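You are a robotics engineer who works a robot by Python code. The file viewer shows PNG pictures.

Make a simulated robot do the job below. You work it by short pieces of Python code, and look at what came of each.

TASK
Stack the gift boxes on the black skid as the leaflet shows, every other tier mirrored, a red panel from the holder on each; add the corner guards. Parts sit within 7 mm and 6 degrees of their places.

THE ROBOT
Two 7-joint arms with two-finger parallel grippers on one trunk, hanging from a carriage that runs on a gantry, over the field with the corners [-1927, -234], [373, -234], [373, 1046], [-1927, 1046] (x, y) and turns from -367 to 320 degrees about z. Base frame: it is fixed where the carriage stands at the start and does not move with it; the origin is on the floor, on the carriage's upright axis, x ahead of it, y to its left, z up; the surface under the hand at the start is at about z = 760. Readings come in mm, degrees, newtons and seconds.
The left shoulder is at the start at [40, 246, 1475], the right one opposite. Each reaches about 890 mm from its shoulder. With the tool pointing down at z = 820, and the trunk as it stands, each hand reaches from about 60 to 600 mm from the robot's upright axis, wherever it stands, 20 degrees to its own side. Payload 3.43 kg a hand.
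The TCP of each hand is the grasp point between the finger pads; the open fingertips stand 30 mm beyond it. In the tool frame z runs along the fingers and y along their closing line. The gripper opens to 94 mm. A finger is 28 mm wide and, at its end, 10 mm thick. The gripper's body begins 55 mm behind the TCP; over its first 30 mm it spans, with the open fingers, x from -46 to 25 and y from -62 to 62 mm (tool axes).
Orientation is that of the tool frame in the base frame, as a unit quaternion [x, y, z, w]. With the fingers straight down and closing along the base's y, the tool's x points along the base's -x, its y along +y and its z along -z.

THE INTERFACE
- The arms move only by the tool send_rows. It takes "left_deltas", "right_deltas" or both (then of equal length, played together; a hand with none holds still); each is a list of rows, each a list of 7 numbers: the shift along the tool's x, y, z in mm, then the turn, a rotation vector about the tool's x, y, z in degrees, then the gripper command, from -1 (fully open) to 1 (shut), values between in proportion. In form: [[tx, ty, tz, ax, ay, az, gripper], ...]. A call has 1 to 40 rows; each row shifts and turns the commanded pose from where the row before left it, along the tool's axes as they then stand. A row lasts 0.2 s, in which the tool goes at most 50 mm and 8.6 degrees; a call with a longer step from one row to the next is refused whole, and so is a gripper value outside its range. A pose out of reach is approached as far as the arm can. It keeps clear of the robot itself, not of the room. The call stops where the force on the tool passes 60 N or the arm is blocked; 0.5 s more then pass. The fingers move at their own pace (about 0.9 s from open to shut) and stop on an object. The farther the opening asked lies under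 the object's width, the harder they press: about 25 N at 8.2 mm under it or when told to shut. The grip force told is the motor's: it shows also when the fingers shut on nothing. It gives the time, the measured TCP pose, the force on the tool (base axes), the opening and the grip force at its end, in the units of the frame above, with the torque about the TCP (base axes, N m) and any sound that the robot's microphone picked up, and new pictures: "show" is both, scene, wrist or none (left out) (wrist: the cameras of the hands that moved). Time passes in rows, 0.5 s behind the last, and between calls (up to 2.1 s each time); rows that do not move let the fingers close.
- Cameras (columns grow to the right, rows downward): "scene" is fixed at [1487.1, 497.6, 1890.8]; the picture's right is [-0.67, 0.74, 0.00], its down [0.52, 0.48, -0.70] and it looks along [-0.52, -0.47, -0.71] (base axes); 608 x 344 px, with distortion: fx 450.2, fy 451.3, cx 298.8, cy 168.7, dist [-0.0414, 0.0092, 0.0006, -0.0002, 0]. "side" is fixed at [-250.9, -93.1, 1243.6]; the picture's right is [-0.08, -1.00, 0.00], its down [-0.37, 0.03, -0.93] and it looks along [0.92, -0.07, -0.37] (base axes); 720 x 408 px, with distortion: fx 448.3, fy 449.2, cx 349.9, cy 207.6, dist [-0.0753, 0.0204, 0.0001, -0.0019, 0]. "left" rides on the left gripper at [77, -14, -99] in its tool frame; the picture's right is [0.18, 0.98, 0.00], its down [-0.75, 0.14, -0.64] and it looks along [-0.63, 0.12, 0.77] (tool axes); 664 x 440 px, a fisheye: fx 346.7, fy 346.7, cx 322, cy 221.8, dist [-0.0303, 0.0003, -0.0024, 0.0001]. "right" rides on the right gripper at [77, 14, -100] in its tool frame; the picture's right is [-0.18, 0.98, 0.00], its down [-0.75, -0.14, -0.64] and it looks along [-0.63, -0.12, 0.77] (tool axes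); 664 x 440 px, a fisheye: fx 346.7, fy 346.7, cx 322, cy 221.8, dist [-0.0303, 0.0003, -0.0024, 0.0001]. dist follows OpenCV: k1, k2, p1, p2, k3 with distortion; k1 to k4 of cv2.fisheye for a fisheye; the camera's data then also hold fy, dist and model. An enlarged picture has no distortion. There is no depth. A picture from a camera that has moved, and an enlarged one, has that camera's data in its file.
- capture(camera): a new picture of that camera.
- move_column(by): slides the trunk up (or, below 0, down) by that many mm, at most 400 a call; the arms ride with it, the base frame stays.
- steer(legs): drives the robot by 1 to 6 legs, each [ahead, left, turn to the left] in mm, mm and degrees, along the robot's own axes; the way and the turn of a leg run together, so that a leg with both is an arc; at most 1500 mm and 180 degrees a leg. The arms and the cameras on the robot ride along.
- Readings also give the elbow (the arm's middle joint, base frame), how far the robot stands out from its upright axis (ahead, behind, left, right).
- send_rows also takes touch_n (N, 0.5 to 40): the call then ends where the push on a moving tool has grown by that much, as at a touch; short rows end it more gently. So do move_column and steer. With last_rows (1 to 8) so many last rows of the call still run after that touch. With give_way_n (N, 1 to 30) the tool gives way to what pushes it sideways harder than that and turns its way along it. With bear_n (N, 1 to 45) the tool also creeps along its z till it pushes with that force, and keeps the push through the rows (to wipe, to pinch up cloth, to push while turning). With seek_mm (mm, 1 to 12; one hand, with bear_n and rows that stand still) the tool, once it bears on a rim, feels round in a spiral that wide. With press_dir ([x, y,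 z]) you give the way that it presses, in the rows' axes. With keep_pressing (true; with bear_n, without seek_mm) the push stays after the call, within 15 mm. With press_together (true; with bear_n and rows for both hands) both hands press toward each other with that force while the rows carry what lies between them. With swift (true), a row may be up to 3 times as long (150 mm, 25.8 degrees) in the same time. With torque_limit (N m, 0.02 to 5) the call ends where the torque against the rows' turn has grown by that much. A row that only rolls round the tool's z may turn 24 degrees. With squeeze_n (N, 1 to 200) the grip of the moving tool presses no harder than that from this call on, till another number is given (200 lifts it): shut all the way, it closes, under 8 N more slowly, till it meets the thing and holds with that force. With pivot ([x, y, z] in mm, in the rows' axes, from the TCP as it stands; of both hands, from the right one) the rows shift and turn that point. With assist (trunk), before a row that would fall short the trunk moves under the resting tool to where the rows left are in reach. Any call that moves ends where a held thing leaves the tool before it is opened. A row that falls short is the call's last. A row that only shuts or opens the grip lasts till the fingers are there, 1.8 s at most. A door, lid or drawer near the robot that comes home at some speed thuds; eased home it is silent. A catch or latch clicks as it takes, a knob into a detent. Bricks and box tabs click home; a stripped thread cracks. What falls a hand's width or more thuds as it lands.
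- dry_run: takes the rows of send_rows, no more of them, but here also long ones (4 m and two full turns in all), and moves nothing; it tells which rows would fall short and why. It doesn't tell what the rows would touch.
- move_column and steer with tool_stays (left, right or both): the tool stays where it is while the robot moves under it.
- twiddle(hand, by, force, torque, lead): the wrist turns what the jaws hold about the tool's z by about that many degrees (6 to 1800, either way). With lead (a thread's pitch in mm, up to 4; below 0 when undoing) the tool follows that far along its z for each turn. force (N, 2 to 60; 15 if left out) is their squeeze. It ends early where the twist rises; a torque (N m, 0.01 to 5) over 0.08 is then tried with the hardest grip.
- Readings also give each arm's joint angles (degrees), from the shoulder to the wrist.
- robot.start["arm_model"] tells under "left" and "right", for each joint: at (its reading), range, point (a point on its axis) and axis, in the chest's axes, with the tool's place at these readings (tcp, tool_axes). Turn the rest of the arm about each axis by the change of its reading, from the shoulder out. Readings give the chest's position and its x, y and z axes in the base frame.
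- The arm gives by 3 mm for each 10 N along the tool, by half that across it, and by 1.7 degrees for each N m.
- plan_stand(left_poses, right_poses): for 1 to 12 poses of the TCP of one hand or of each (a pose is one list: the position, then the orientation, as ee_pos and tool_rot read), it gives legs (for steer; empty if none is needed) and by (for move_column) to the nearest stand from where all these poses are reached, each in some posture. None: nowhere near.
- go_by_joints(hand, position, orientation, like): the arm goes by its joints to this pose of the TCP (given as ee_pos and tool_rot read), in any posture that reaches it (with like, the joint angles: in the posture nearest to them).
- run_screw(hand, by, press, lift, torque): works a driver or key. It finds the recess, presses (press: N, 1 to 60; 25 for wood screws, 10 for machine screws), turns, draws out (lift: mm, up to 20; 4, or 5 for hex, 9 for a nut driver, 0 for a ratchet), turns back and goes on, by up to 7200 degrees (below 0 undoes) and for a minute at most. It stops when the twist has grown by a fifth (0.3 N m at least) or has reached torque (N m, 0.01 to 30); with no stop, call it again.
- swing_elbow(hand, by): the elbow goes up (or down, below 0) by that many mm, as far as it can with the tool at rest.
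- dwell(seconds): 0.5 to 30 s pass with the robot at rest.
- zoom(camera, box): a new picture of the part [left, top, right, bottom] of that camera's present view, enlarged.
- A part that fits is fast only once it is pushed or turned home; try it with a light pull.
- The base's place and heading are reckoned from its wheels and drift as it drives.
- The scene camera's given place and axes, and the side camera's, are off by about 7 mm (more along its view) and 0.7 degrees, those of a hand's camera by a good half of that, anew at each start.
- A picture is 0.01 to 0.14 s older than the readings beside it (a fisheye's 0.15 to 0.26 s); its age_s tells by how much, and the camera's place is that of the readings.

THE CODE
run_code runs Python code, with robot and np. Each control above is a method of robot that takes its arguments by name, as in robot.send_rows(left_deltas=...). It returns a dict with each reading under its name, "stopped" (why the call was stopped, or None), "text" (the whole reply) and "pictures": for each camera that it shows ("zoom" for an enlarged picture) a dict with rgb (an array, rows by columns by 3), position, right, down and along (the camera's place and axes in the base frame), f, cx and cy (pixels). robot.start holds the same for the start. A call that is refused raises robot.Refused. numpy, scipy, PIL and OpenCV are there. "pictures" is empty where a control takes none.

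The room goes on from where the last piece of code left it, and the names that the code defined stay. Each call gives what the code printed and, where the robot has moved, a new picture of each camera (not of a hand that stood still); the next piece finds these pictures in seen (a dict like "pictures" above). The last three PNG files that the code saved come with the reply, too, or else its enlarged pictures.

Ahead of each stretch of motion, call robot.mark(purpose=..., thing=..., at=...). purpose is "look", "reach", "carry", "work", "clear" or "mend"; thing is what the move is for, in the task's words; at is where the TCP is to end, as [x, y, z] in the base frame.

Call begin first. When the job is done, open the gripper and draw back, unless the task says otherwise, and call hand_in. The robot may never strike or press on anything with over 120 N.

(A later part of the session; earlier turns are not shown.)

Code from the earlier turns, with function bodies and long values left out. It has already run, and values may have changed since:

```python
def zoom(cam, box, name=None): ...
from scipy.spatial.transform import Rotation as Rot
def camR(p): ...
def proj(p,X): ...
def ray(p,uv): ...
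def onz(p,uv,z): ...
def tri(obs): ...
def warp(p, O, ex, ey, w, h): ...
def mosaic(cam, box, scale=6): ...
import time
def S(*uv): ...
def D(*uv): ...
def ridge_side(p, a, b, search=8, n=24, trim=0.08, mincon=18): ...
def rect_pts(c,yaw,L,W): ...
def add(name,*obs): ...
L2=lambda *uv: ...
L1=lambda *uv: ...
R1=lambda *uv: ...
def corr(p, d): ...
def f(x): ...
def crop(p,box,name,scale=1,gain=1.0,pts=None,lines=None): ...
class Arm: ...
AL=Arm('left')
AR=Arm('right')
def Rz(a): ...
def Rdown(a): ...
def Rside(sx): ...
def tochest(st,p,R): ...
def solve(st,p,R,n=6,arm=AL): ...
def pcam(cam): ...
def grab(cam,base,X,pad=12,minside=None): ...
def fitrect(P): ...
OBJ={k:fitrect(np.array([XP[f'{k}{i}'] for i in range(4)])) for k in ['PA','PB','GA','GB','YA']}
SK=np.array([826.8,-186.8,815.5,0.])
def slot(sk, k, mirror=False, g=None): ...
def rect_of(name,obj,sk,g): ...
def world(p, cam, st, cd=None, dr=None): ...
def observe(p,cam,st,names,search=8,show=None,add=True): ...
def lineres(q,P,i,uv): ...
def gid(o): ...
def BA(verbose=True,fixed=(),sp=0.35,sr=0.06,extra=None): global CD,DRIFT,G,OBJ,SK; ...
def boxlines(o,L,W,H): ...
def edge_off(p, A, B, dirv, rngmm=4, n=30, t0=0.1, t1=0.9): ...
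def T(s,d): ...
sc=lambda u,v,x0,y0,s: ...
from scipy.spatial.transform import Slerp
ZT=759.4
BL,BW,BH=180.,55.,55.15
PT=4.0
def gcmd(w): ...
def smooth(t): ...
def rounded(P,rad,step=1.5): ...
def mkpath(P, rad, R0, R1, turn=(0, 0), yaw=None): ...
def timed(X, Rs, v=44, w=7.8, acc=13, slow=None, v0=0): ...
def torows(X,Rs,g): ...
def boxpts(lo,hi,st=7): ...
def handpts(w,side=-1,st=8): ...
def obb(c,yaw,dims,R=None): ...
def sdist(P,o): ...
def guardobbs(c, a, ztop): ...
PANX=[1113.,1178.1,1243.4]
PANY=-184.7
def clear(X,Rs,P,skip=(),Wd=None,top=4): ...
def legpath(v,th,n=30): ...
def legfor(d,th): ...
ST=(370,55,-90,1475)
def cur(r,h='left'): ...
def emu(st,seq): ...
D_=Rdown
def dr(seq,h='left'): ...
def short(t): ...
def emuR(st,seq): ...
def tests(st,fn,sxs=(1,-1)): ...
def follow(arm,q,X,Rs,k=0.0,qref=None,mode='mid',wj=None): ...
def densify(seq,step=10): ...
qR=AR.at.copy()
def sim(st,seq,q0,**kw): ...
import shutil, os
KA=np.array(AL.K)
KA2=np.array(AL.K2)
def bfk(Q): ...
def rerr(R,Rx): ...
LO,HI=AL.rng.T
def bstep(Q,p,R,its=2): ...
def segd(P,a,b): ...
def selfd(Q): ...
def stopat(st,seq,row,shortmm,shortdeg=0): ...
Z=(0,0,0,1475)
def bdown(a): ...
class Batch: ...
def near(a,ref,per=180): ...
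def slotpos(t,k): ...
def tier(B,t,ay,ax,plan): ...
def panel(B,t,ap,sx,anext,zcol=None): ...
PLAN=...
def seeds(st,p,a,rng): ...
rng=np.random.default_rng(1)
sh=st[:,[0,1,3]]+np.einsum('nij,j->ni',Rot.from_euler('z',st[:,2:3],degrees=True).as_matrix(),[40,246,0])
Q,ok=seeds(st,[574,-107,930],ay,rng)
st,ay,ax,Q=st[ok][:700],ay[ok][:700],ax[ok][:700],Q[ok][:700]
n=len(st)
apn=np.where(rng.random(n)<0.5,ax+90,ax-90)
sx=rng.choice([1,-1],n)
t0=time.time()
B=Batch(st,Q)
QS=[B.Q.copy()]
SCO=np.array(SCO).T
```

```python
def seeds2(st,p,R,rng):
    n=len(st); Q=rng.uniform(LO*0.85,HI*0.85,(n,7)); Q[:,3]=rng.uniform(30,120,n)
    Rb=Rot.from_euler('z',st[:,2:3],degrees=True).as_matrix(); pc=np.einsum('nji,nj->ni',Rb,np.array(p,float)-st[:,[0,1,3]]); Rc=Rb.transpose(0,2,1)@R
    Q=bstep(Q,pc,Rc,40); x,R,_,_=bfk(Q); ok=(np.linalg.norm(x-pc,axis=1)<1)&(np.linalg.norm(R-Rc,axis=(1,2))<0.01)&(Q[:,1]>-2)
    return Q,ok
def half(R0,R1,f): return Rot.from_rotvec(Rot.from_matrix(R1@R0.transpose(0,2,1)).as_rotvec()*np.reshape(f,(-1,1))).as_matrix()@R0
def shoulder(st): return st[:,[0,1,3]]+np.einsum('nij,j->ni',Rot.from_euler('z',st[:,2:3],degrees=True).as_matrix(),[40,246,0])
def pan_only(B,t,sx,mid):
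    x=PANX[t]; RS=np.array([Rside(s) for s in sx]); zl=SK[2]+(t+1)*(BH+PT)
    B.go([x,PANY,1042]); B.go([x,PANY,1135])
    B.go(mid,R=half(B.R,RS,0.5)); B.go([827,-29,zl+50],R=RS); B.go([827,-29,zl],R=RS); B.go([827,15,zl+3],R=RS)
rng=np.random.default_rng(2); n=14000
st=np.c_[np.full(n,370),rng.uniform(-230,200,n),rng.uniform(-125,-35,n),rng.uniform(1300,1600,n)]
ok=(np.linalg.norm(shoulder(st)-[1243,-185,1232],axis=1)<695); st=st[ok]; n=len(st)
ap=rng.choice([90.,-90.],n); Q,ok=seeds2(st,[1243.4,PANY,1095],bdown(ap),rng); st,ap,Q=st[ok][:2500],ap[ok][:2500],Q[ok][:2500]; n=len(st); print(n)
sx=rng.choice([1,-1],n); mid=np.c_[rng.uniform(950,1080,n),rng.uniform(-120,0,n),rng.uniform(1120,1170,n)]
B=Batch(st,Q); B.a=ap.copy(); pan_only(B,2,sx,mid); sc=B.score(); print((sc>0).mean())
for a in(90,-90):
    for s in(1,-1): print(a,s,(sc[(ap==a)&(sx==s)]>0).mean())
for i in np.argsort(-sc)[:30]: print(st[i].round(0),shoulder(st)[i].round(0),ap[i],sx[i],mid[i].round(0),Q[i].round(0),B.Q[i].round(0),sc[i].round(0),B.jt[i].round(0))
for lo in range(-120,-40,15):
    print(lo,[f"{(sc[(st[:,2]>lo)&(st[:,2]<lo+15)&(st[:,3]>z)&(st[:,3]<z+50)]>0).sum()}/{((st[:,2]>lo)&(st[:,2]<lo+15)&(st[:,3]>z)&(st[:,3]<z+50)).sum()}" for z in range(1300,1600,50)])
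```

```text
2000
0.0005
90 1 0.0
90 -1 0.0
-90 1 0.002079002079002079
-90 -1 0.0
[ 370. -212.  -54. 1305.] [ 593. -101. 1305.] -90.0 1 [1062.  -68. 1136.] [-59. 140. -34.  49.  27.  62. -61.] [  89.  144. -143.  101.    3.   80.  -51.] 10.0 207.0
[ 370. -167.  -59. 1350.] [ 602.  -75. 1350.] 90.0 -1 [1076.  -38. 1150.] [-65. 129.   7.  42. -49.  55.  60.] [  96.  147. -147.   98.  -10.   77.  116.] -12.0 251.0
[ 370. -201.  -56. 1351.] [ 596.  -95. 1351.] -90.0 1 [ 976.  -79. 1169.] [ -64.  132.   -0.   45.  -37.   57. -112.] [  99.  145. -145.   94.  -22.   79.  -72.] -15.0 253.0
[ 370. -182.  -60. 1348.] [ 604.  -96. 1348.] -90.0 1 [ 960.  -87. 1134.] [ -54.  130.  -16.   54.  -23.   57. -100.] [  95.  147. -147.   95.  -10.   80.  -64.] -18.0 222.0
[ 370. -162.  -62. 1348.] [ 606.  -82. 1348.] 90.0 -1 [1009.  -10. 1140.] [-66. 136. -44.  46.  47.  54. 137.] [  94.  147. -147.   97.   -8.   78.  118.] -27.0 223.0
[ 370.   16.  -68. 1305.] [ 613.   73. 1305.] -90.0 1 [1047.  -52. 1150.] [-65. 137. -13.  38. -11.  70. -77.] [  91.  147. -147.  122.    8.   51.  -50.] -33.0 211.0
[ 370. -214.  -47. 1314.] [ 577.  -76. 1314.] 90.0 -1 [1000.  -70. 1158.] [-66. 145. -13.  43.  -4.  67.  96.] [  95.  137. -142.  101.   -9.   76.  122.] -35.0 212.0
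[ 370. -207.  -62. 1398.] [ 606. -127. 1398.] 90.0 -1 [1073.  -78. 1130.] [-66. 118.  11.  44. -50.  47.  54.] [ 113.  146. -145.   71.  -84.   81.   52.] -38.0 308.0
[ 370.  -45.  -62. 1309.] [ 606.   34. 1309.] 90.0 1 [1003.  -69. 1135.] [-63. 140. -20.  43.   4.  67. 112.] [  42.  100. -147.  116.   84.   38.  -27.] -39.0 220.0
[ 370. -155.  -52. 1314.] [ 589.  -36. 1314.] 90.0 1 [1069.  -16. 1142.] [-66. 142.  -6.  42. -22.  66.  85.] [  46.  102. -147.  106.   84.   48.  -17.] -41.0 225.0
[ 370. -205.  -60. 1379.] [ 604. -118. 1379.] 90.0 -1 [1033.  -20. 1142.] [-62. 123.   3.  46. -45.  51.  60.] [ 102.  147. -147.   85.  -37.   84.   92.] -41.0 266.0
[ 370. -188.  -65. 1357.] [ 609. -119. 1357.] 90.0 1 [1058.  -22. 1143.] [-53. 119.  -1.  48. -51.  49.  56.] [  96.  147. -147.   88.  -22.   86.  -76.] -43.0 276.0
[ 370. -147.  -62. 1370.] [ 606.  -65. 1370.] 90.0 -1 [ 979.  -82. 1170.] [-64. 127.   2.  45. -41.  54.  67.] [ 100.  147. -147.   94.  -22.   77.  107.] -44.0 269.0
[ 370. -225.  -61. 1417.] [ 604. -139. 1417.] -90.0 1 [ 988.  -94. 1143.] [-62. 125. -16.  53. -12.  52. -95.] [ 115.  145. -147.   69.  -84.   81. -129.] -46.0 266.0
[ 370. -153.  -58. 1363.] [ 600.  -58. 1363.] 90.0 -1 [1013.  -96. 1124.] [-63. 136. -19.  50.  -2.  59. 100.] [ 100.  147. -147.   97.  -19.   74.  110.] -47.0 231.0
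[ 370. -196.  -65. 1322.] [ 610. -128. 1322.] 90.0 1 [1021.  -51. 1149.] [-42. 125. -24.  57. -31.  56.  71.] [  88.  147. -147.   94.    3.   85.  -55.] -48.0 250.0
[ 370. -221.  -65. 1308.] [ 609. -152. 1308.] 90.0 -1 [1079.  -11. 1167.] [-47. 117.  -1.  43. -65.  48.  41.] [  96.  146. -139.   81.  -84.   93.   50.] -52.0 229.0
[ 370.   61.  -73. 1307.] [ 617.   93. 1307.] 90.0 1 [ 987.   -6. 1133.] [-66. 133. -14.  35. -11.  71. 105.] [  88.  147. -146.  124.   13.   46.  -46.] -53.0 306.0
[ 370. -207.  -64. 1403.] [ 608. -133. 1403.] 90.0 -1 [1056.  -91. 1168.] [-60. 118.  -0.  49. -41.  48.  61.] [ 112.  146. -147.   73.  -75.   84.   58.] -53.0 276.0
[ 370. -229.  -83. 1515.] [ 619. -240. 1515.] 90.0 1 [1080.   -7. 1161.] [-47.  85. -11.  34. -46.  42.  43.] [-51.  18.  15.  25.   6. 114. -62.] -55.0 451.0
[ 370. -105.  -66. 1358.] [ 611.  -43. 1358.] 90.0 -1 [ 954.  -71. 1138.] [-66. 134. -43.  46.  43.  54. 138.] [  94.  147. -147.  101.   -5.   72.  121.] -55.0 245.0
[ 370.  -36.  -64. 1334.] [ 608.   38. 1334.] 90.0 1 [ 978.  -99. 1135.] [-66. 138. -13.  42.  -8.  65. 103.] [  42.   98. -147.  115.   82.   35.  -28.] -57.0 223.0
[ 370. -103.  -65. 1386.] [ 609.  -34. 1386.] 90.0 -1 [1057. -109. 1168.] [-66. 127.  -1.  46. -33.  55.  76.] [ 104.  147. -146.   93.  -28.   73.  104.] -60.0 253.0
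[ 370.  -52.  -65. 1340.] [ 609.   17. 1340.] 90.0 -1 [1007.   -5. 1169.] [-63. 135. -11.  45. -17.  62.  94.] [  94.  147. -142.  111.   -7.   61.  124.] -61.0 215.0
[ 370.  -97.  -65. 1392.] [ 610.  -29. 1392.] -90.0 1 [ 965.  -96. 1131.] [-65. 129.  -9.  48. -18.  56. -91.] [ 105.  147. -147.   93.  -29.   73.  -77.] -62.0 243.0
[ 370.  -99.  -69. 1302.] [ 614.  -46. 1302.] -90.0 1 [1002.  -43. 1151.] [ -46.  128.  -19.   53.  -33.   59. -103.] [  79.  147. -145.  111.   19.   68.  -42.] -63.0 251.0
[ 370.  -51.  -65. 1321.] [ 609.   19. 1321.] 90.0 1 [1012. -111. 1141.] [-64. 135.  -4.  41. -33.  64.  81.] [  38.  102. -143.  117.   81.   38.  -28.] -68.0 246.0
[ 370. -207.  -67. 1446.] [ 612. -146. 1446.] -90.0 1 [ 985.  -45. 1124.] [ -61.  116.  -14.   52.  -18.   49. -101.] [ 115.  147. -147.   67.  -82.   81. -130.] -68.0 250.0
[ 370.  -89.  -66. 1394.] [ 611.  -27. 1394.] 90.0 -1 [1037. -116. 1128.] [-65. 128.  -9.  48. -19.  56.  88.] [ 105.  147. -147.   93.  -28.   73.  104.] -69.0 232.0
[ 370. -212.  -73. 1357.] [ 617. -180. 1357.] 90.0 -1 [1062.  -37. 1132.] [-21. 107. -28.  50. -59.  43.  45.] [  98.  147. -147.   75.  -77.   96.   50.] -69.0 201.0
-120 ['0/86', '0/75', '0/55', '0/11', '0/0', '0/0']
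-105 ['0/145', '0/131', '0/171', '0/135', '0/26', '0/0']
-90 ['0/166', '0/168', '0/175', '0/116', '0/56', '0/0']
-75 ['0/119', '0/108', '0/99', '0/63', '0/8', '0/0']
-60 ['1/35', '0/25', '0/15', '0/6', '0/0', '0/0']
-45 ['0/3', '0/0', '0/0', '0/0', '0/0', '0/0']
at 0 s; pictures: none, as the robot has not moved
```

```python
st=np.array([[370,40,-85,1450.]]*60); 
for a,s in((90,-1),(90,1),(-90,1)):
    Q,ok=seeds2(st,[1243.4,PANY,1095],bdown(np.full(60,float(a))),rng); Q=Q[ok]; Q=Q[np.argsort(Q[:,1])]; print(a,s,'seeds'); print(Q[::max(1,len(Q)//7)].round(0))
    Qs=Q[[0,len(Q)//2,-1]]; B=Batch(st[:3],Qs); B.a=np.full(3,float(a)); RS=np.array([Rside(s)]*3)
    for p,f in[([1243,PANY,1135],0),([1130,-130,1150],.25),([1020,-80,1140],.33),([920,-50,1100],.5),([827,-29,1040],1),([827,-29,993],1)]:
        B.reset(); B.go(p,R=half(B.R,RS,f)); print(p,[(q.round(0).astype(int).tolist(),int(e),int(c)) for q,e,c in zip(B.Q,B.err,B.cam)])
for s in(1,-1):
    Q,ok=seeds2(st,[827,-29,993],np.array([Rside(s)]*60),rng); Q=Q[ok]; Q=Q[np.argsort(Q[:,1])]; print('lay',s); print(Q[::max(1,len(Q)//7)].round(0))
```

```text
90 -1 seeds
[[  32.   49.   48.   38.   20.  -95.  -89.]
 [  36.   50.   45.   34.   31.  -93.  -98.]
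 [  48.   53.   40.   20.   47.  -85. -114.]
 [  30.   55.   56.   31.  -36.  -92.  -40.]
 [  32.   58.   52.   26.  -43.  -88.  -33.]
 [  32.   59.   51.   24.  -44.  -87.  -32.]
 [  34.   60.   49.   22.  -46.  -86.  -30.]
 [  71.   62. -144.    8.  -49.   65.   63.]
 [  77.   64. -146.   14.  -49.   61.   63.]
 [  77.   64. -147.   15.  -49.   60.   63.]]
[1243, -184.7, 1135] [([32, 50, 46, 43, 21, -101, -89], 0, 121), ([34, 58, 56, 30, -49, -96, -29], 0, 81), ([73, 61, -147, 2, -61, 69, 52], 7, 171)]
[1130, -130, 1150] [([24, 37, 71, 69, -1, -114, -67], 114, 89), ([30, 61, 103, 16, -84, -113, 9], 63, 55), ([48, 63, -145, 2, -84, 115, 37], 113, 134)]
[1020, -80, 1140] [([23, 30, 77, 79, -1, -114, -66], 294, 88), ([29, 56, 110, 16, -84, -113, 24], 230, 56), ([65, 82, -145, 33, -84, 115, 33], 159, 133)]
[920, -50, 1100] [([24, 23, 83, 87, -1, -114, -66], 447, 87), ([27, 47, 110, 16, -84, -113, 28], 395, 59), ([-36, 87, -25, 38, -84, 102, 39], 278, 145)]
[827, -29, 1040] [([27, 12, 91, 98, -1, -114, -66], 551, 87), ([19, 34, 110, 16, -84, -113, 28], 504, 59), ([-55, 54, 35, 52, -84, 82, 53], 371, 147)]
[827, -29, 993] [([29, 8, 96, 101, -1, -114, -67], 534, 88), ([16, 31, 110, 16, -84, -113, 28], 485, 59), ([-47, 18, 61, 71, -83, 50, 68], 221, 151)]
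90 1 seeds
[[  30.   49.   52.   40.    3.  -96.  -75.]
 [  31.   49.   49.   39.   16.  -95.  -85.]
 [  32.   49.   48.   38.   19.  -95.  -88.]
 [  34.   49.   46.   36.   26.  -94.  -94.]
 [  38.   51.   43.   31.   36.  -91. -104.]
 [  39.   51.   43.   30.   38.  -91. -105.]
 [  42.   52.   42.   27.   42.  -89. -109.]
 [  29.   52.   57.   35.  -28.  -94.  -47.]
 [  33.   59.   51.   24.  -44.  -87.  -32.]
 [  75.   63. -146.   13.  -49.   62.   63.]
 [  76.   64. -146.   13.  -49.   61.   63.]
 [  77.   64. -147.   15.  -49.   60.   63.]]
[1243, -184.7, 1135] [([30, 49, 52, 46, 3, -101, -74], 0, 107), ([41, 53, 37, 32, 46, -97, -112], 0, 142), ([73, 61, -147, 2, -61, 69, 52], 8, 171)]
[1130, -130, 1150] [([23, 17, 81, 102, -4, -107, -102], 0, 108), ([7, 26, 62, 97, 57, -112, -138], 0, 140), ([66, 69, -115, 2, -61, 62, 18], 184, 175)]
[1020, -80, 1140] [([54, 9, 116, 124, -9, -114, -159], 0, 133), ([44, 4, 108, 124, 13, -113, -168], 11, 150), ([39, 74, -82, 2, -61, 78, -1], 333, 184)]
[920, -50, 1100] [([73, 18, 138, 123, -42, -114, -167], 165, 155), ([76, 21, 143, 122, -48, -113, -168], 163, 156), ([21, 70, -61, 2, -61, 90, -1], 485, 177)]
[827, -29, 1040] [([65, 9, 138, 114, -48, -114, -167], 348, 155), ([65, 11, 143, 112, -53, -113, -168], 343, 156), ([6, 57, -40, 2, -61, 95, -1], 593, 174)]
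[827, -29, 993] [([55, 9, 138, 103, -48, -114, -167], 346, 155), ([55, 12, 143, 99, -52, -113, -168], 340, 156), ([3, 53, -38, 2, -61, 95, -1], 578, 174)]
-90 1 seeds
[[  30.   49.   52.   40.    7.  -96.  102.]
 [  29.   49.   53.   41.   -1.  -96.  109.]
 [  29.   51.   57.   37.  -22.  -94.  127.]
 [  29.   52.   57.   35.  -28.  -94.  133.]
 [  31.   56.   54.   28.  -40.  -90.  144.]
 [  33.   60.   50.   22.  -46.  -86.  150.]
 [  73.   63. -145.   10.  -50.   63. -118.]
 [  37.   63.   42.   15.  -49.  -81.  153.]
 [  75.   63. -145.   12.  -49.   62. -118.]
 [  78.   64. -147.   15.  -49.   60. -117.]]
[1243, -184.7, 1135] [([30, 49, 51, 46, 7, -101, 102], 0, 146), ([35, 59, 55, 28, -51, -94, 153], 0, 173), ([73, 60, -147, 2, -60, 69, -127], 4, 138)]
[1130, -130, 1150] [([22, 38, 65, 67, 12, -113, 102], 124, 135), ([27, 66, 103, 11, -64, -112, 165], 94, 160), ([48, 63, -144, 2, -84, 115, -144], 113, 78)]
[1020, -80, 1140] [([21, 32, 70, 77, 12, -113, 104], 312, 136), ([26, 60, 103, 11, -64, -112, 165], 272, 160), ([63, 87, -129, 35, -84, 108, -144], 137, 78)]
[920, -50, 1100] [([20, 25, 75, 85, 12, -113, 105], 474, 137), ([22, 49, 103, 11, -64, -112, 165], 429, 160), ([-50, 84, -9, 40, -84, 107, -144], 245, 86)]
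[827, -29, 1040] [([21, 16, 81, 95, 12, -113, 105], 591, 137), ([14, 35, 103, 11, -64, -112, 165], 515, 160), ([-48, 28, 21, 58, -84, 92, -144], 154, 88)]
[827, -29, 993] [([22, 11, 84, 99, 12, -113, 105], 578, 137), ([12, 32, 103, 11, -64, -112, 165], 495, 160), ([-42, 25, 21, 50, -84, 87, -144], 107, 105)]
lay 1
[[ -50.   -1.   51.   88.  -62.   51. -101.]
 [ -62.   40.  -18.   87.   67.   49.  -28.]
 [ -61.   41.  -20.   86.   70.   47.  -27.]
 [ -60.   42.  -23.   85.   74.   45.  -25.]
 [ -60.   43.  -24.   85.   75.   45.  -24.]
 [ -58.   45.  -28.   84.   78.   43.  -23.]
 [ -57.   46.  -31.   84.   81.   41.  -22.]
 [ -55.   47.  -35.   83.   84.   39.  -21.]
 [ 124.  133.  147.   83.   82.   40.  -21.]
 [ 124.  133.  147.   83.   82.   40.  -21.]]
lay -1
[[-49.  -2.  52.  88. -64.  50.  79.]
 [-52.  -0.  48.  89. -57.  52.  82.]
 [-65.  34.  -7.  90.  54.  53. 145.]
 [-61.  41. -21.  86.  72.  47. 154.]
 [-60.  42. -23.  86.  73.  46. 155.]
 [-60.  43. -24.  85.  74.  45. 156.]
 [-59.  44. -26.  85.  76.  44. 156.]
 [-57.  46. -31.  84.  81.  41. 158.]
 [-55.  47. -34.  83.  83.  40. 159.]
 [124. 133. 147.  83.  83.  40. 159.]
 [124. 133. 147.  83.  82.  40. 159.]]
at 0 s; pictures: none, as the robot has not moved
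```

```python
from scipy.interpolate import BSpline
def panelpts(off=35.5,st=17):
    # tool frame; panel edge 'off' mm beyond the TCP
    g=np.stack(np.meshgrid(np.linspace(-119.5,119.5,int(239/st)+1),[0.],np.linspace(off,off+239,int(239/st)+1),indexing='ij'),-1).reshape(-1,3); return g
HPc=np.array([[x,y,z] for x in(-46,30) for y in(-60,60) for z in(-120,-55)]+[[x,y,30] for x in(-14,14) for y in(-12,12)]+[[100,-14,-85],[100,-14,-130]],float)
def obst(t):
    O=[obb([830,-330,ZT-15],0,[1210,720,30]),obb([827,-185,788],0,[282,282,56]),obb([1178,PANY,802],0,[160,200,85])]
    for i in range(t+1,3): O+= [obb([PANX[i],PANY,887],0,[8,239,239]),obb([PANX[i],PANY,1027],0,[8,80,40])]
    O+=[obb([1035,-280,870],0,[40,55,220]),obb([760,-390,870],0,[115,45,220]),obb([893,-550,870],0,[45,45,220]),obb([500,-760,1200],0,[3000,100,2000])]
    h=(t+1)*(BH+PT)-PT; O.append(obb([827,-185,SK[2]+h/2],0,[241,241,h])); return O
def bspl(nc,n):
    k=3; kn=np.r_[[0]*k,np.linspace(0,1,nc-k+1),[1]*k]; return BSpline.design_matrix(np.linspace(0,1,n),kn,k).toarray()
NS=44; BM=bspl(6,NS)
def panpath(t,ap,sx,Z,dz):
    n=len(Z); p0=np.array([PANX[t],PANY,1042.+92]); p1=np.array([827,-29.5,SK[2]+(t+1)*(BH+PT)+32]); R0=Rdown(ap); R1=Rside(sx)
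    rv=Rot.from_matrix(R1@R0.T).as_rotvec(); f=np.array([0,.11,.33,.67,.89,1])
    CP=np.tile(p0+(p1-p0)*f[:,None],(n,1,1)); CR=np.tile(rv*f[:,None],(n,1,1))
    CP[:,1:5]+=Z[:,:12].reshape(n,4,3)*100; CR[:,1:5]+=Z[:,12:24].reshape(n,4,3)*0.4
    X=BM@CP; Rv=BM@CR; Rs=(Rot.from_rotvec(Rv.reshape(-1,3)).as_matrix()@R0).reshape(n,NS,3,3); return X,Rs
PPc=panelpts(st=24)
def evalpan(t,ap,sx,Z,st,Q,dz,full=False):
    n=len(Z); X,Rs=panpath(t,ap,sx,Z,dz); B=Batch(st,Q); B.a=np.full(n,ap)
    B.go([PANX[t],PANY,1042],step=60); B.o[:,2]+=dz; B.p=B.p+np.c_[np.zeros((n,2)),dz*np.ones(n)]; B.go(X[:,0],step=40)
    pen=np.zeros(n); tr=[]
    for i in range(NS):
        B.reset(); B.at(X[:,i],Rs[:,i]); m=np.minimum(B.Q-LO,HI-B.Q); m[:,1]=np.minimum(m[:,1],B.Q[:,1]+8); m[:,3]-=6
        pen+=np.minimum(B.err,200)*0.3+(np.maximum(14-m,0)**2).sum(1)*0.03+np.maximum(82-B.cam,0)**2*0.03+np.maximum(B.jt-9,0)**2*0.1+B.jt*0.12; tr.append(B.Q.copy())
    B.reset(); B.go(X[:,-1]-[0,0,32]); B.go(X[:,-1]+[0,42,-28]); pen+=B.err+np.maximum(12-B.mar,0)**2*0.3+np.maximum(4-B.j2,0)**2*0.3
    P=np.einsum('nsij,mj->nsmi',Rs[:,::2].astype(np.float32),np.vstack([PPc,HPc]).astype(np.float32))+X[:,::2,None].astype(np.float32); cl=np.full(P.shape[:2],999.)
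    for o in obst(t):
        q=np.abs(P-o[0].astype(np.float32))-o[2].astype(np.float32); cl=np.minimum(cl,(np.sqrt((np.maximum(q,0)**2).sum(-1))+np.minimum(q.max(-1),0)).min(-1))
    need=np.minimum(30,12+6*np.arange(cl.shape[1])); pen+=(np.maximum(need-cl,0)**2).sum(1)*0.05
    L=np.linalg.norm(np.diff(X,axis=1),axis=2).sum(1); ang=np.degrees(np.linalg.norm(np.diff(Rs,axis=1),axis=(2,3))/np.sqrt(2)).sum(1)
    cost=pen+L*0.03+ang*0.1+np.linalg.norm(np.diff(X,2,axis=1),axis=2).sum(1)*0.05
    return (cost,pen,L,ang,cl,np.array(tr),B) if full else cost
def cem(t,ap,sx,stv,qseed,gens=25,n=160,free=(0,0,0,0),dz=0,mu=None,sd=0.8,seed=0,lims=None):
    rng=np.random.default_rng(seed); D=24+5; mu=np.zeros(D) if mu is None else mu.copy(); C=np.eye(D)*sd**2; best=(1e9,None); sc=np.array(free)*[50,10,50,60]
    def un(Z):
        st=np.tile(np.array(stv,float),(len(Z),1)); st[:,1:]+=Z[:,24:27]*sc[:3]; d=dz+Z[:,27]*sc[3]
        if lims: st[:,2]=np.clip(st[:,2],*lims[0]); st[:,3]=np.clip(st[:,3],*lims[1]); d=np.clip(d,0,lims[2])
        Rb=Rot.from_euler('z',st[:,2:3],degrees=True).as_matrix(); pc=np.einsum('nji,nj->ni',Rb,np.array([PANX[t],PANY,1090])-st[:,[0,1,3]])
        Q=np.tile(qseed,(len(Z),1)).astype(float); Q[:,2]+=Z[:,28]*20; Q=bstep(np.clip(Q,LO,HI),pc,Rb.transpose(0,2,1)@Rdown(ap),12)
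        e=np.linalg.norm(bfk(Q)[0]-pc,axis=1); far=np.maximum(np.linalg.norm(shoulder(st)-[PANX[t],PANY,1232],axis=1)-685,0)
        return st,Q,d,e*3+far*3
    for g in range(gens):
        Z=rng.multivariate_normal(mu,C,n); Z[0]=mu
        if best[1] is not None: Z[1]=best[1]
        st,Q,d,e=un(Z); c=evalpan(t,ap,sx,Z,st,Q,d)+e; i=np.argsort(c)[:n//6]
        if c[i[0]]<best[0]: best=(c[i[0]],Z[i[0]].copy())
        w=np.log(len(i)+.5)-np.log(np.arange(1,len(i)+1)); w/=w.sum(); dZ=Z[i]-mu; C=0.7*C+0.3*(dZ.T*w)@dZ; mu=mu+w@dZ
    Z=best[1][None]; st,Q,d,e=un(Z); r=evalpan(t,ap,sx,Z,st,Q,d,True)
    return dict(c=best[0],Z=Z[0],st=st[0],Q=Q[0],dz=d[0],pen=r[1][0],L=r[2][0],ang=r[3][0],cl=r[4][0],tr=r[5][:,0],Qend=r[6].Q[0])
def show(r): print('cost',round(r['c']),'pen',round(r['pen']),'st',r['st'].round(0),'dz',round(r['dz']),'L',round(r['L']),'ang',round(r['ang']),'cl',r['cl'][2:].min().round(0)); print(r['tr'][::7].round(0))
t0=time.time(); RES={}
r=RES[(2,90,1)]=cem(2,90.,1,(370,60,-90,1420),[30,50,50,40,0,-95,-75],free=(1,1,1,1),dz=80,lims=((-100,-70),(1380,1600),180),gens=40); show(r); print(time.time()-t0)
```

```text
cost 369 pen 333 st [ 370.   -3.  -70. 1380.] dz 103 L 543 ang 167 cl 30.0
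[[ 47.  41.  32.  34.  -3. -93. -67.]
 [ 23.  38.   9.  61.  10. -79. -51.]
 [  3.  48. -16.  78.  34. -59. -40.]
 [-10.  57. -27.  88.  52. -36. -38.]
 [-26.  67. -31.  99.  59. -18. -32.]
 [-39.  76. -37. 107.  65.  -2. -25.]
 [-43.  63. -45.  92.  74.  32. -26.]]
28.226211309432983
at 0 s; pictures: none, as the robot has not moved
```

```python
t0=time.time()
for ap,sx,q in[(90.,1,[47,41,32,34,-3,-93,-67]),(-90.,-1,[47,41,32,34,-3,-93,113]),(90.,-1,[47,41,32,34,-3,-93,-67]),(-90.,1,[47,41,32,34,-3,-93,113])]:
    r=RES[(2,ap,sx)]=cem(2,ap,sx,(370,-20,-68,1400),q,free=(1,1,1,1),dz=110,lims=((-100,-45),(1330,1600),220),gens=70); print(ap,sx); show(r); print(r['tr'][-1].round(0),r['Qend'].round(0))
print(time.time()-t0)
```

```text
90.0 1
cost 362 pen 330 st [ 370.  -24.  -63. 1330.] dz 123 L 483 ang 168 cl 29.0
[[ 55.  38.  24.  32.  -4. -95. -67.]
 [ 30.  40.  -3.  63.   7. -83. -51.]
 [ 10.  55. -24.  80.  30. -57. -39.]
 [-14.  68. -26.  92.  43. -30. -27.]
 [-34.  79. -32.  97.  58.  -4. -17.]
 [-41.  79. -38.  97.  68.  18. -18.]
 [-43.  69. -45.  95.  72.  37. -27.]]
[-43.  67. -45.  94.  72.  40. -28.] [  16.   85. -121.  121.   72.  -13.  -14.]
-90.0 -1
cost 402 pen 372 st [ 370.  -61.  -64. 1359.] dz 220 L 503 ang 142 cl 29.0
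[[ 49.  39.  28.  19.  -5. -80. 112.]
 [ 13.  25.  40.  59. -15. -44. 107.]
 [ -1.  17.  38.  70.  -7. -19. 101.]
 [-12.  10.  40.  80. -11.  -4. 102.]
 [-23.   8.  40.  85. -23.  12. 107.]
 [-35.  15.  35.  79. -36.  37. 101.]
 [-40.  28.  15.  66. -41.  65.  83.]]
[-40.  29.  11.  64. -41.  69.  81.] [-52.   3.  33. 115. -32. -41. 154.]
90.0 -1
cost 291 pen 249 st [ 370.  -36.  -65. 1330.] dz 151 L 525 ang 237 cl 30.0
[[ 50.  39.  29.  33. -11. -93. -61.]
 [ 14.  27.  21.  75.  23. -57. -24.]
 [-11.   8.  41. 100.  -6. -17.   3.]
 [-23.   9.  49. 100. -34.  12.  34.]
 [-28.  14.  51.  92. -53.  32.  54.]
 [-34.  11.  51.  91. -62.  39.  62.]
 [-41.   9.  48.  88. -73.  42.  73.]]
[-41.  10.  46.  85. -75.  43.  75.] [-55.  49.  26. 124. -72. -38.  64.]
-90.0 1
cost 400 pen 359 st [ 370. -111.  -63. 1432.] dz 220 L 640 ang 150 cl 29.0
[[  42.   35.   37.   21.   15.  -72.   89.]
 [  35.   16.   71.   72.   27.  -88.   81.]
 [  42.   24.   81.   56.   29.  -91.   86.]
 [  43.   25.   89.   54.   35.  -93.   92.]
 [  43.   24.   99.   56.   41.  -94.   97.]
 [  39.   31.  120.   35.   35.  -89.  102.]
 [  11.   24.  135.   21.   41. -115.   78.]]
[   1.   24.  140.   11.   35. -115.   77.] [ 11.  22.  64.  26.  35. -99.  49.]
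225.89537477493286
at 0 s; pictures: none, as the robot has not moved
```

```python
def evalpan(t,ap,sx,Z,st,Q,dz,full=False):
    n=len(Z); X,Rs=panpath(t,ap,sx,Z,dz); B=Batch(st,Q); B.a=np.full(n,ap)
    B.go([PANX[t],PANY,1042],step=60); B.o[:,2]+=dz; B.p=B.p+np.c_[np.zeros((n,2)),dz*np.ones(n)]; B.go(X[:,0],step=40)
    pen=np.zeros(n); tr=[]
    for i in range(NS):
        B.reset(); B.at(X[:,i],Rs[:,i]); m=np.minimum(B.Q-LO,HI-B.Q); m[:,1]=np.minimum(m[:,1],B.Q[:,1]+8); m[:,3]-=6
        pen+=np.minimum(B.err,200)*0.3+(np.maximum(14-m,0)**2).sum(1)*0.03+np.maximum(82-B.cam,0)**2*0.03+np.maximum(B.jt-9,0)**2*0.1+B.jt*0.12; tr.append(B.Q.copy())
    B.reset(); B.go(X[:,-1]-[0,0,32],R=Rside(sx)); B.go(X[:,-1]+[0,42,-28],R=Rside(sx)); pen+=B.err+np.maximum(12-B.mar,0)**2*0.3+np.maximum(4-B.j2,0)**2*0.3
    P=np.einsum('nsij,mj->nsmi',Rs[:,::2].astype(np.float32),np.vstack([PPc,HPc]).astype(np.float32),optimize=True)+X[:,::2,None].astype(np.float32); cl=np.full(P.shape[:2],999.)
    Px,Py,Pz=[np.ascontiguousarray(P[...,j]) for j in range(3)]
    for o in obst(t):
        a,b,c=[np.abs(v-np.float32(o[0][j]))-np.float32(o[2][j]) for j,v in enumerate((Px,Py,Pz))]
        cl=np.minimum(cl,(np.sqrt(np.maximum(a,0)**2+np.maximum(b,0)**2+np.maximum(c,0)**2)+np.minimum(np.maximum(np.maximum(a,b),c),0)).min(-1))
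    need=np.minimum(30,12+6*np.arange(cl.shape[1])); pen+=(np.maximum(need-cl,0)**2).sum(1)*0.05
    L=np.linalg.norm(np.diff(X,axis=1),axis=2).sum(1); ang=np.degrees(np.linalg.norm(np.diff(Rs,axis=1),axis=(2,3))/np.sqrt(2)).sum(1)
    cost=pen+L*0.03+ang*0.1+np.linalg.norm(np.diff(X,2,axis=1),axis=2).sum(1)*0.05
    return (cost,pen,L,ang,cl,np.array(tr),B) if full else cost
t0=time.time()
for ap,sx,q,hl,zl,dzm in[(90.,1,[47,41,32,34,-3,-93,-67],-60,1380,0),(-90.,-1,[47,41,32,34,-3,-93,113],-60,1380,0),(90.,1,[40,45,40,34,-3,-93,-67],-85,1380,150),(-90.,-1,[40,45,40,34,-3,-93,113],-85,1380,150),(90.,-1,[40,45,40,34,-3,-93,-67],-85,1380,150)]:
    r=RES[(2,ap,sx,hl)]=cem(2,ap,sx,(370,20,hl-8,1440),q,free=(1,1,1,1),dz=dzm*.7,lims=((-100,hl),(zl,1600),dzm),gens=70); print(ap,sx); show(r); print(r['tr'][-1].round(0),r['Qend'].round(0))
print(time.time()-t0)
```

```text
90.0 1
cost 49 pen 20 st [ 370.  -48.  -70. 1434.] dz 0 L 482 ang 143 cl 29.0
[[  40.   42.   39.   49.   -4. -104.  -71.]
 [   9.   29.   41.   84.   -5.  -75.  -71.]
 [  -9.   17.   48.  102.  -12.  -49.  -74.]
 [ -22.    9.   58.  109.  -35.  -23.  -67.]
 [ -34.    6.   63.  108.  -50.    6.  -67.]
 [ -43.    6.   61.  103.  -60.   30.  -80.]
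 [ -51.    6.   53.   97.  -69.   46.  -95.]]
[-52.   6.  51.  96. -70.  49. -98.] [ -54.   12.   47.   84.  -72.   57. -107.]
-90.0 -1
cost 49 pen 20 st [ 370.  -48.  -70. 1436.] dz 0 L 469 ang 141 cl 29.0
[[  40.   42.   40.   49.   -7. -104.  112.]
 [  12.   28.   45.   85.  -10.  -77.  110.]
 [  -5.   19.   47.   99.   -9.  -53.  109.]
 [ -14.   11.   54.  106.  -25.  -34.  113.]
 [ -26.    7.   61.  108.  -42.   -9.  117.]
 [ -39.    6.   62.  104.  -56.   22.  106.]
 [ -50.    6.   53.   97.  -68.   46.   85.]]
[-52.   6.  51.  95. -70.  49.  82.] [-54.  12.  46.  84. -72.  57.  72.]
90.0 1
cost 46 pen 18 st [ 370.    7.  -88. 1380.] dz 150 L 497 ang 126 cl 29.0
[[  18.   60.   62.   22.  -46.  -81.  -33.]
 [  -8.   43.   68.   54.  -52.  -49.  -38.]
 [ -19.   28.   69.   72.  -43.  -31.  -51.]
 [ -24.   17.   71.   81.  -43.  -13.  -61.]
 [ -30.    8.   72.   83.  -50.    9.  -71.]
 [ -40.    6.   66.   77.  -61.   36.  -90.]
 [ -48.    6.   49.   69.  -70.   59. -114.]]
[ -49.    5.   47.   68.  -70.   61. -116.] [ -50.   16.   30.   53.  -67.   79. -124.]
-90.0 -1
cost 46 pen 17 st [ 370.   26.  -85. 1382.] dz 150 L 494 ang 127 cl 29.0
[[ 29.  57.  52.  22. -36. -82. 141.]
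 [  3.  46.  62.  48. -51. -54. 140.]
 [-11.  32.  64.  68. -42. -32. 126.]
 [-19.  21.  66.  80. -39. -18. 116.]
 [-27.  10.  67.  87. -45.  -1. 109.]
 [-36.   6.  64.  81. -58.  30.  93.]
 [-45.   6.  48.  72. -67.  55.  70.]]
[-46.   5.  47.  72. -68.  56.  67.] [-47.  14.  34.  58. -67.  71.  59.]
90.0 -1
cost 60 pen 23 st [ 370.  -18.  -85. 1380.] dz 133 L 465 ang 220 cl 30.0
[[ 20.  58.  63.  28. -51. -87. -30.]
 [-13.  40.  56.  75. -36. -67.   2.]
 [-30.  26.  50.  89.  -2. -29.   8.]
 [-33.  15.  61.  89. -22.   4.  35.]
 [-37.  12.  66.  83. -45.  34.  60.]
 [-45.  11.  60.  78. -62.  50.  67.]
 [-51.   7.  48.  73. -71.  59.  65.]]
[-51.   6.  47.  72. -71.  61.  65.] [-52.  16.  31.  57. -69.  78.  56.]
141.14431262016296
at 0 s; pictures: none, as the robot has not moved
```

```python
rng=np.random.default_rng(3); t0=time.time()
for t in range(3):
    n=9000; st=np.c_[np.full(n,370),rng.uniform(-110,60,n),rng.uniform(-92,-60,n),rng.uniform(1400,1625,n)]
    ay=rng.choice([90.,-90.],n); ax=ay+rng.choice([90.,-90.],n); o=OBJ[PLAN[t][0][0][:2]]
    Q,ok=seeds2(st,[o[0],o[1],930],bdown(near(o[3],ay)),rng); st,ay,ax,Q=[v[ok][:2500] for v in(st,ay,ax,Q)]
    B=Batch(st,Q); B.a=near(o[3],ay); tier(B,t,ay,ax,PLAN[t]); sc=B.score(); print('tier',t,len(st),(sc>0).mean(),{(a,b):round((sc[(ay==a)&(ax==b)]>0).mean(),2) for a,b in[(90,180),(90,0),(-90,0),(-90,-180)]})
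    for i in np.argsort(-sc)[:8]: print(st[i].round(0),ay[i],ax[i],Q[i].round(0),B.Q[i].round(0),sc[i].round(0),B.jt[i].round(0))
    for lo in range(-110,60,34):
        m=(st[:,1]>lo)&(st[:,1]<lo+34); print(lo,[f"{(sc[m&(st[:,3]>z)&(st[:,3]<z+45)]>0).sum()}/{(m&(st[:,3]>z)&(st[:,3]<z+45)).sum()}" for z in range(1400,1620,45)])
print(time.time()-t0)
```

```text
tier 0 2500 0.3428 {(90, 180): np.float64(0.24), (90, 0): np.float64(0.5), (-90, 0): np.float64(0.53), (-90, -180): np.float64(0.12)}
[ 370.  -35.  -92. 1559.] 90.0 0.0 [ -2.  53. -82. 112.  -8. -59.  96.] [  3.  69. -81. 105. -15. -35.  97.] 37.0 927.0
[ 370.  -57.  -91. 1531.] -90.0 0.0 [  10.   56. -100.  118.   -5.  -62.  -78.] [ 15.  73. -97. 111. -10. -37. -81.] 35.0 641.0
[ 370. -108.  -77. 1539.] -90.0 0.0 [  14.   53. -104.  117.   -5.  -62.  -89.] [ 22.  69. -99. 109. -17. -38. -88.] 35.0 632.0
[ 370.  -78.  -82. 1547.] -90.0 0.0 [ -2.  53. -84. 115.  -6. -61. -96.] [  2.  68. -75. 107. -20. -38. -91.] 35.0 651.0
[ 370.  -41.  -89. 1563.] 90.0 0.0 [ -4.  52. -79. 111.  -9. -59.  91.] [ -0.  67. -74. 104. -18. -36.  93.] 34.0 917.0
[ 370.  -44.  -91. 1542.] 90.0 0.0 [-19.  52. -65. 116.  -3. -61.  80.] [-21.  68. -52. 108. -19. -38.  90.] 34.0 903.0
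[ 370. -106.  -84. 1524.] -90.0 0.0 [  18.   54. -114.  120.    4.  -64.  -85.] [  27.   73. -112.  113.   -8.  -39.  -85.] 34.0 636.0
[ 370.    7.  -89. 1541.] -90.0 0.0 [  8.  52. -81. 114. -31. -59. -69.] [ 12.  68. -79. 105. -28. -35. -79.] 33.0 622.0
-110 ['5/61', '29/82', '34/105', '58/107', '67/133']
-76 ['3/61', '13/87', '32/99', '58/117', '66/120']
-42 ['12/70', '15/77', '40/111', '48/96', '48/133']
-8 ['25/67', '25/91', '36/115', '57/117', '38/136']
26 ['28/67', '26/107', '38/103', '34/103', '22/135']
tier 1 2250 0.1968888888888889 {(90, 180): np.float64(0.09), (90, 0): np.float64(0.17), (-90, 0): np.float64(0.36), (-90, -180): np.float64(0.14)}
[ 370.  -88.  -91. 1521.] -90.0 0.0 [ 34.  31. -88. 100. -66. -50. -37.] [  30.   82. -103.  123.  -22.  -39.  -73.] 27.0 758.0
[ 370.  -61.  -91. 1555.] -90.0 0.0 [ 33.  29. -86.  92. -58. -48. -47.] [ 23.  76. -94. 116. -24. -36. -73.] 22.0 734.0
[ 370.  -54.  -87. 1529.] -90.0 0.0 [ 34.  26. -82.  92. -67. -49. -46.] [ 21.  76. -82. 118. -36. -37. -71.] 21.0 723.0
[ 370. -104.  -90. 1564.] -90.0 0.0 [ 33.  29. -93.  94. -54. -49. -45.] [  31.   75. -110.  116.  -14.  -38.  -76.] 21.0 749.0
[ 370.  -63.  -87. 1534.] 90.0 0.0 [  7.  20. -46.  92. -68. -70. 106.] [-40.  39.   5. 116. -63. -53.  78.] 21.0 926.0
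[ 370.  -89.  -87. 1564.] -90.0 0.0 [ 19.  27. -71.  91. -57. -58. -63.] [ -7.  73. -60. 114. -28. -39. -83.] 20.0 824.0
[ 370.  -43.  -86. 1489.] -90.0 0.0 [ 49.  25. -96.  98. -69. -39. -31.] [ 38.  78. -93. 124. -44. -36. -64.] 20.0 817.0
[ 370.  -78.  -87. 1553.] 90.0 0.0 [  2.  20. -45.  92. -54. -71.  92.] [-40.  50.  -7. 114. -49. -48.  79.] 20.0 855.0
-110 ['3/94', '6/128', '13/114', '40/123', '25/104']
-76 ['5/91', '14/122', '18/111', '29/97', '26/94']
-42 ['12/97', '19/88', '17/96', '26/94', '20/93']
-8 ['22/87', '20/73', '28/90', '25/80', '4/66']
26 ['20/78', '21/55', '19/65', '10/57', '1/53']
tier 2 1212 0.01485148514851485 {(90, 180): np.float64(0.0), (90, 0): np.float64(0.04), (-90, 0): np.float64(0.03), (-90, -180): np.float64(0.0)}
[ 370.  -98.  -92. 1576.] 90.0 0.0 [  9.  15. -68.  85. -43. -70. 112.] [-15.  85. -73. 126.  -3. -41.  92.] 6.0 984.0
[ 370.  -71.  -90. 1563.] -90.0 0.0 [ 31.  11. -91.  82. -61. -53. -33.] [  22.   86. -101.  128.  -14.  -41.  -80.] 4.0 960.0
[ 370.  -99.  -85. 1549.] 90.0 0.0 [ 21.  11. -79.  85. -64. -65. 137.] [  26.   87. -105.  131.  -15.  -42.   97.] 4.0 1034.0
[ 370.  -93.  -87. 1580.] -90.0 0.0 [ 16.  12. -76.  81. -49. -65. -59.] [-11.  83. -69. 125. -14. -42. -86.] 3.0 1054.0
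[ 370.   48.  -91. 1490.] 90.0 0.0 [ 54.   9. -98.  80. -69. -33. 161.] [ 43.  87. -91. 132. -52. -32. 125.] 2.0 986.0
[ 370.   -9.  -92. 1557.] -90.0 0.0 [ 40.  10. -93.  77. -62. -44. -31.] [ 23.  85. -91. 126. -29. -38. -70.] 2.0 928.0
[ 370.    1.  -89. 1535.] -90.0 0.0 [  47.    7. -100.   78.  -64.  -38.  -24.] [ 27.  84. -87. 129. -39. -37. -65.] 2.0 988.0
[ 370.  -86.  -82. 1549.] 90.0 0.0 [ 24.   8. -82.  82. -65. -62. 137.] [ 24.  85. -95. 130. -26. -42. 101.] 2.0 994.0
-110 ['0/45', '0/81', '0/104', '5/83', '3/71']
-76 ['0/58', '0/65', '0/67', '3/72', '1/49']
-42 ['0/40', '0/56', '1/48', '1/45', '0/41']
-8 ['0/41', '0/38', '1/22', '0/35', '0/24']
26 ['0/39', '2/21', '1/22', '0/32', '0/13']
41.04648017883301
at 0 s; pictures: none, as the robot has not moved
```

```python
def tierseq(t,ay,ax,plan):
    seq=[]
    for n,k in plan:
        o=OBJ[n[:2]]; z=o[2]-12-(BH if n[-1]=='2' else 0); q=slotpos(t,k)+[0,0,43]; ap=ay if k%2 else ax; ak=near(o[3],(ay+ax)/2) if n[:2]=='YB' else near(o[3],ay)
        seq.append([([o[0],o[1],max(z+65,925)],D_(ak)),([o[0],o[1],z],D_(ak)),([o[0],o[1],max(930,q[2]-30)],D_(ak)),(q+[0,0,68],D_(ap)),(q,D_(ap)),(q+[0,0,55],D_(ap))])
    return seq
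for st in[(370,0,-90,1545),(370,30,-90,1520),(370,-40,-90,1560)]:
    print(st)
    for t in range(3):
        s=tierseq(t,-90,0,PLAN[t]); pre=[((650,-330,1060),D_(0))]
        print(' ',t,emuR(st,pre+s[0]+s[1]),'|',emuR(st,pre+s[2]+s[3]))
```

```text
(370, 0, -90, 1545)
  0 every row is in reach | every row is in reach
  1 every row is in reach | every row is in reach
  2 every row is in reach | every row is in reach
(370, 30, -90, 1520)
  0 every row is in reach | every row is in reach
  1 every row is in reach | every row is in reach
  2 every row is in reach | every row is in reach
(370, -40, -90, 1560)
  0 every row is in reach | every row is in reach
  1 every row is in reach | every row is in reach
  2 every row is in reach | every row is in reach
at 0 s; pictures: scene, side
```

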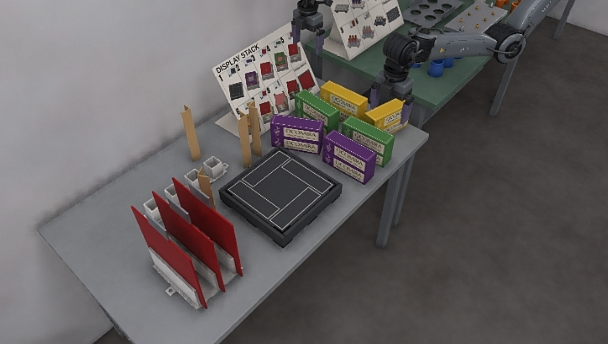

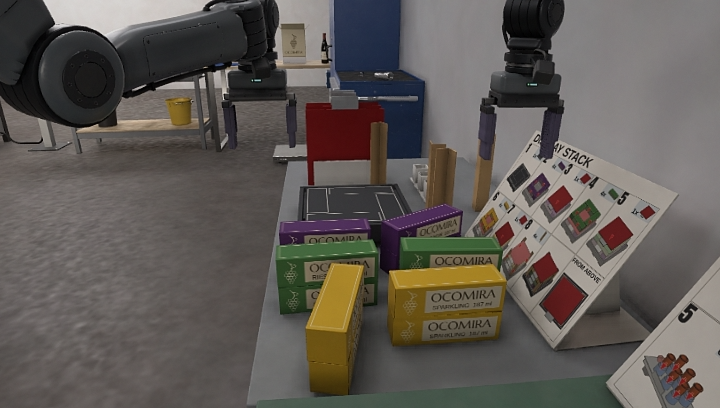

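```python
t0=time.time(); STV=(370,0,-90,1545)
for t,ap,sx,q in[(0,-90.,1,[-20,90,-40,60,-10,40,-80]),(0,-90.,-1,[-20,90,-40,60,-10,40,-80]),(0,90.,1,[-20,90,-40,60,-10,40,100]),(0,90.,-1,[-20,90,-40,60,-10,40,100]),(0,90.,1,[20,45,50,50,-30,-80,-50]),(0,-90.,-1,[20,45,50,50,-30,-80,130]),(1,90.,1,[20,45,50,50,-30,-80,-50])]:
    r=RES[(t,ap,sx,q[0])]=cem(t,ap,sx,STV,q,free=(0,0,0,0),dz=0,gens=55); print(t,ap,sx,r['Q'].round(0)); show(r); print(r['Qend'].round(0))
print(time.time()-t0)
```

```text
0 -90.0 1 [ -50.   71.   33.   67.  -69.   -5. -127.]
cost 106 pen 67 st [ 370.    0.  -90. 1545.] dz 0 L 524 ang 189 cl 30.0
[[ -60.   70.   48.   72.  -74.   -5. -125.]
 [ -23.   16.   65.   63.  -65.   45. -112.]
 [ -25.   18.   58.   45.  -68.   62. -110.]
 [ -29.   24.   41.   33.  -58.   84. -103.]
 [ -31.   26.   31.   28.  -48.   97.  -94.]
 [ -36.   31.   12.   29.  -37.  102.  -88.]
 [ -30.   23.    4.   22.  -25.   98.  -91.]]
[-27.  16.   7.  12.  -4. 101. -76.]
0 -90.0 -1 [-43. 109. -40.  79.  -6.  25. -78.]
cost 348 pen 293 st [ 370.    0.  -90. 1545.] dz 0 L 856 ang 226 cl 28.0
[[ -32.  114.  -51.   84.   -5.   26.  -77.]
 [ -34.  127.  -55.   99.   -7.   33.  -83.]
 [ -23.  131.  -53.  105.   -0.   31.  -84.]
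 [ -20.  111.  -49.   91.   16.   37. -100.]
 [ -19.   79.  -40.   70.   30.   59. -129.]
 [ -29.   54.  -26.   62.   63.   80. -147.]
 [ -22.   12.   19.   20.   74.  114. -171.]]
[ -23.    8.   30.   14.   80.  115. -171.]
0 90.0 1 [-48.  70.  33.  67. -70.  -6.  52.]
cost 137 pen 97 st [ 370.    0.  -90. 1545.] dz 0 L 594 ang 162 cl 24.0
[[-58.  70.  48.  72. -75.  -6.  55.]
 [-61.  24.  64.  77. -68.  16.  -1.]
 [-44.  16.  51.  65. -62.  51. -34.]
 [-38.  20.  30.  53. -51.  75. -57.]
 [-40.  19.  22.  47. -39.  83. -68.]
 [-36.  19.  14.  35. -28.  93. -72.]
 [-29.  18.   8.  21. -12.  98. -78.]]
[-27.  17.   7.  17.  -8.  98. -80.]
0 90.0 -1 [-26. 103. -45.  78. -20.  23.  91.]
cost 98 pen 60 st [ 370.    0.  -90. 1545.] dz 0 L 675 ang 138 cl 29.0
[[-28. 113. -51.  84.  -9.  26. 100.]
 [-27. 115. -48.  62. -12.  68. 105.]
 [-30.  91. -33.  43.  -6.  93. 114.]
 [-32.  69. -17.  35. -16.  99. 108.]
 [-36.  52.  -4.  34. -22.  99. 102.]
 [-35.  38.  -3.  32. -19. 100.  99.]
 [-28.  21.   4.  20. -15.  99.  96.]]
[-28.  17.   7.  14. -11. 100.  97.]
0 90.0 1 [  10.   23.   82.   75.  -38. -102.  -45.]
cost 115 pen 74 st [ 370.    0.  -90. 1545.] dz 0 L 685 ang 159 cl 23.0
[[  15.   23.   85.   81.  -40. -109.  -46.]
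 [  -8.   34.   69.   77.  -30.  -66.  -40.]
 [ -31.   18.   55.   91.    2.  -19.  -52.]
 [ -39.   12.   52.   89.   -1.   13.  -53.]
 [ -45.   12.   48.   81.   -7.   39.  -52.]
 [ -41.   17.   36.   56.   -5.   76.  -63.]
 [ -29.   17.   12.   23.    0.   98.  -71.]]
[-29.  16.   8.  19.   0.  96. -72.]
0 -90.0 -1 [  10.   23.   82.   75.  -39. -102.  135.]
cost 115 pen 72 st [ 370.    0.  -90. 1545.] dz 0 L 739 ang 150 cl 30.0
[[  15.   23.   85.   80.  -41. -109.  134.]
 [ -29.   30.   66.   92.  -19.  -46.  145.]
 [ -41.   11.   66.   94.  -26.    7.  132.]
 [ -47.   10.   55.   80.  -32.   45.  113.]
 [ -48.   16.   39.   65.  -32.   69.   99.]
 [ -42.   20.   21.   47.  -26.   86.   91.]
 [ -29.   19.    8.   21.  -15.   98.   94.]]
[-28.  17.   7.  14. -11.  99.  97.]
1 90.0 1 [  9.  36.  78.  56. -34. -93. -47.]
cost 56 pen 23 st [ 370.    0.  -90. 1545.] dz 0 L 553 ang 141 cl 30.0
[[  12.   36.   81.   62.  -37. -101.  -46.]
 [ -28.   27.   60.   84.  -13.  -38.  -39.]
 [ -42.   20.   59.   79.  -24.   21.  -51.]
 [ -48.   20.   49.   72.  -28.   50.  -64.]
 [ -50.   16.   42.   72.  -27.   59.  -72.]
 [ -51.   15.   32.   66.  -25.   70.  -80.]
 [ -48.   14.   21.   56.  -22.   80.  -87.]]
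[-40.  17.  12.  33. -17.  95. -86.]
164.53134036064148
at 0 s; pictures: none, as the robot has not moved
```

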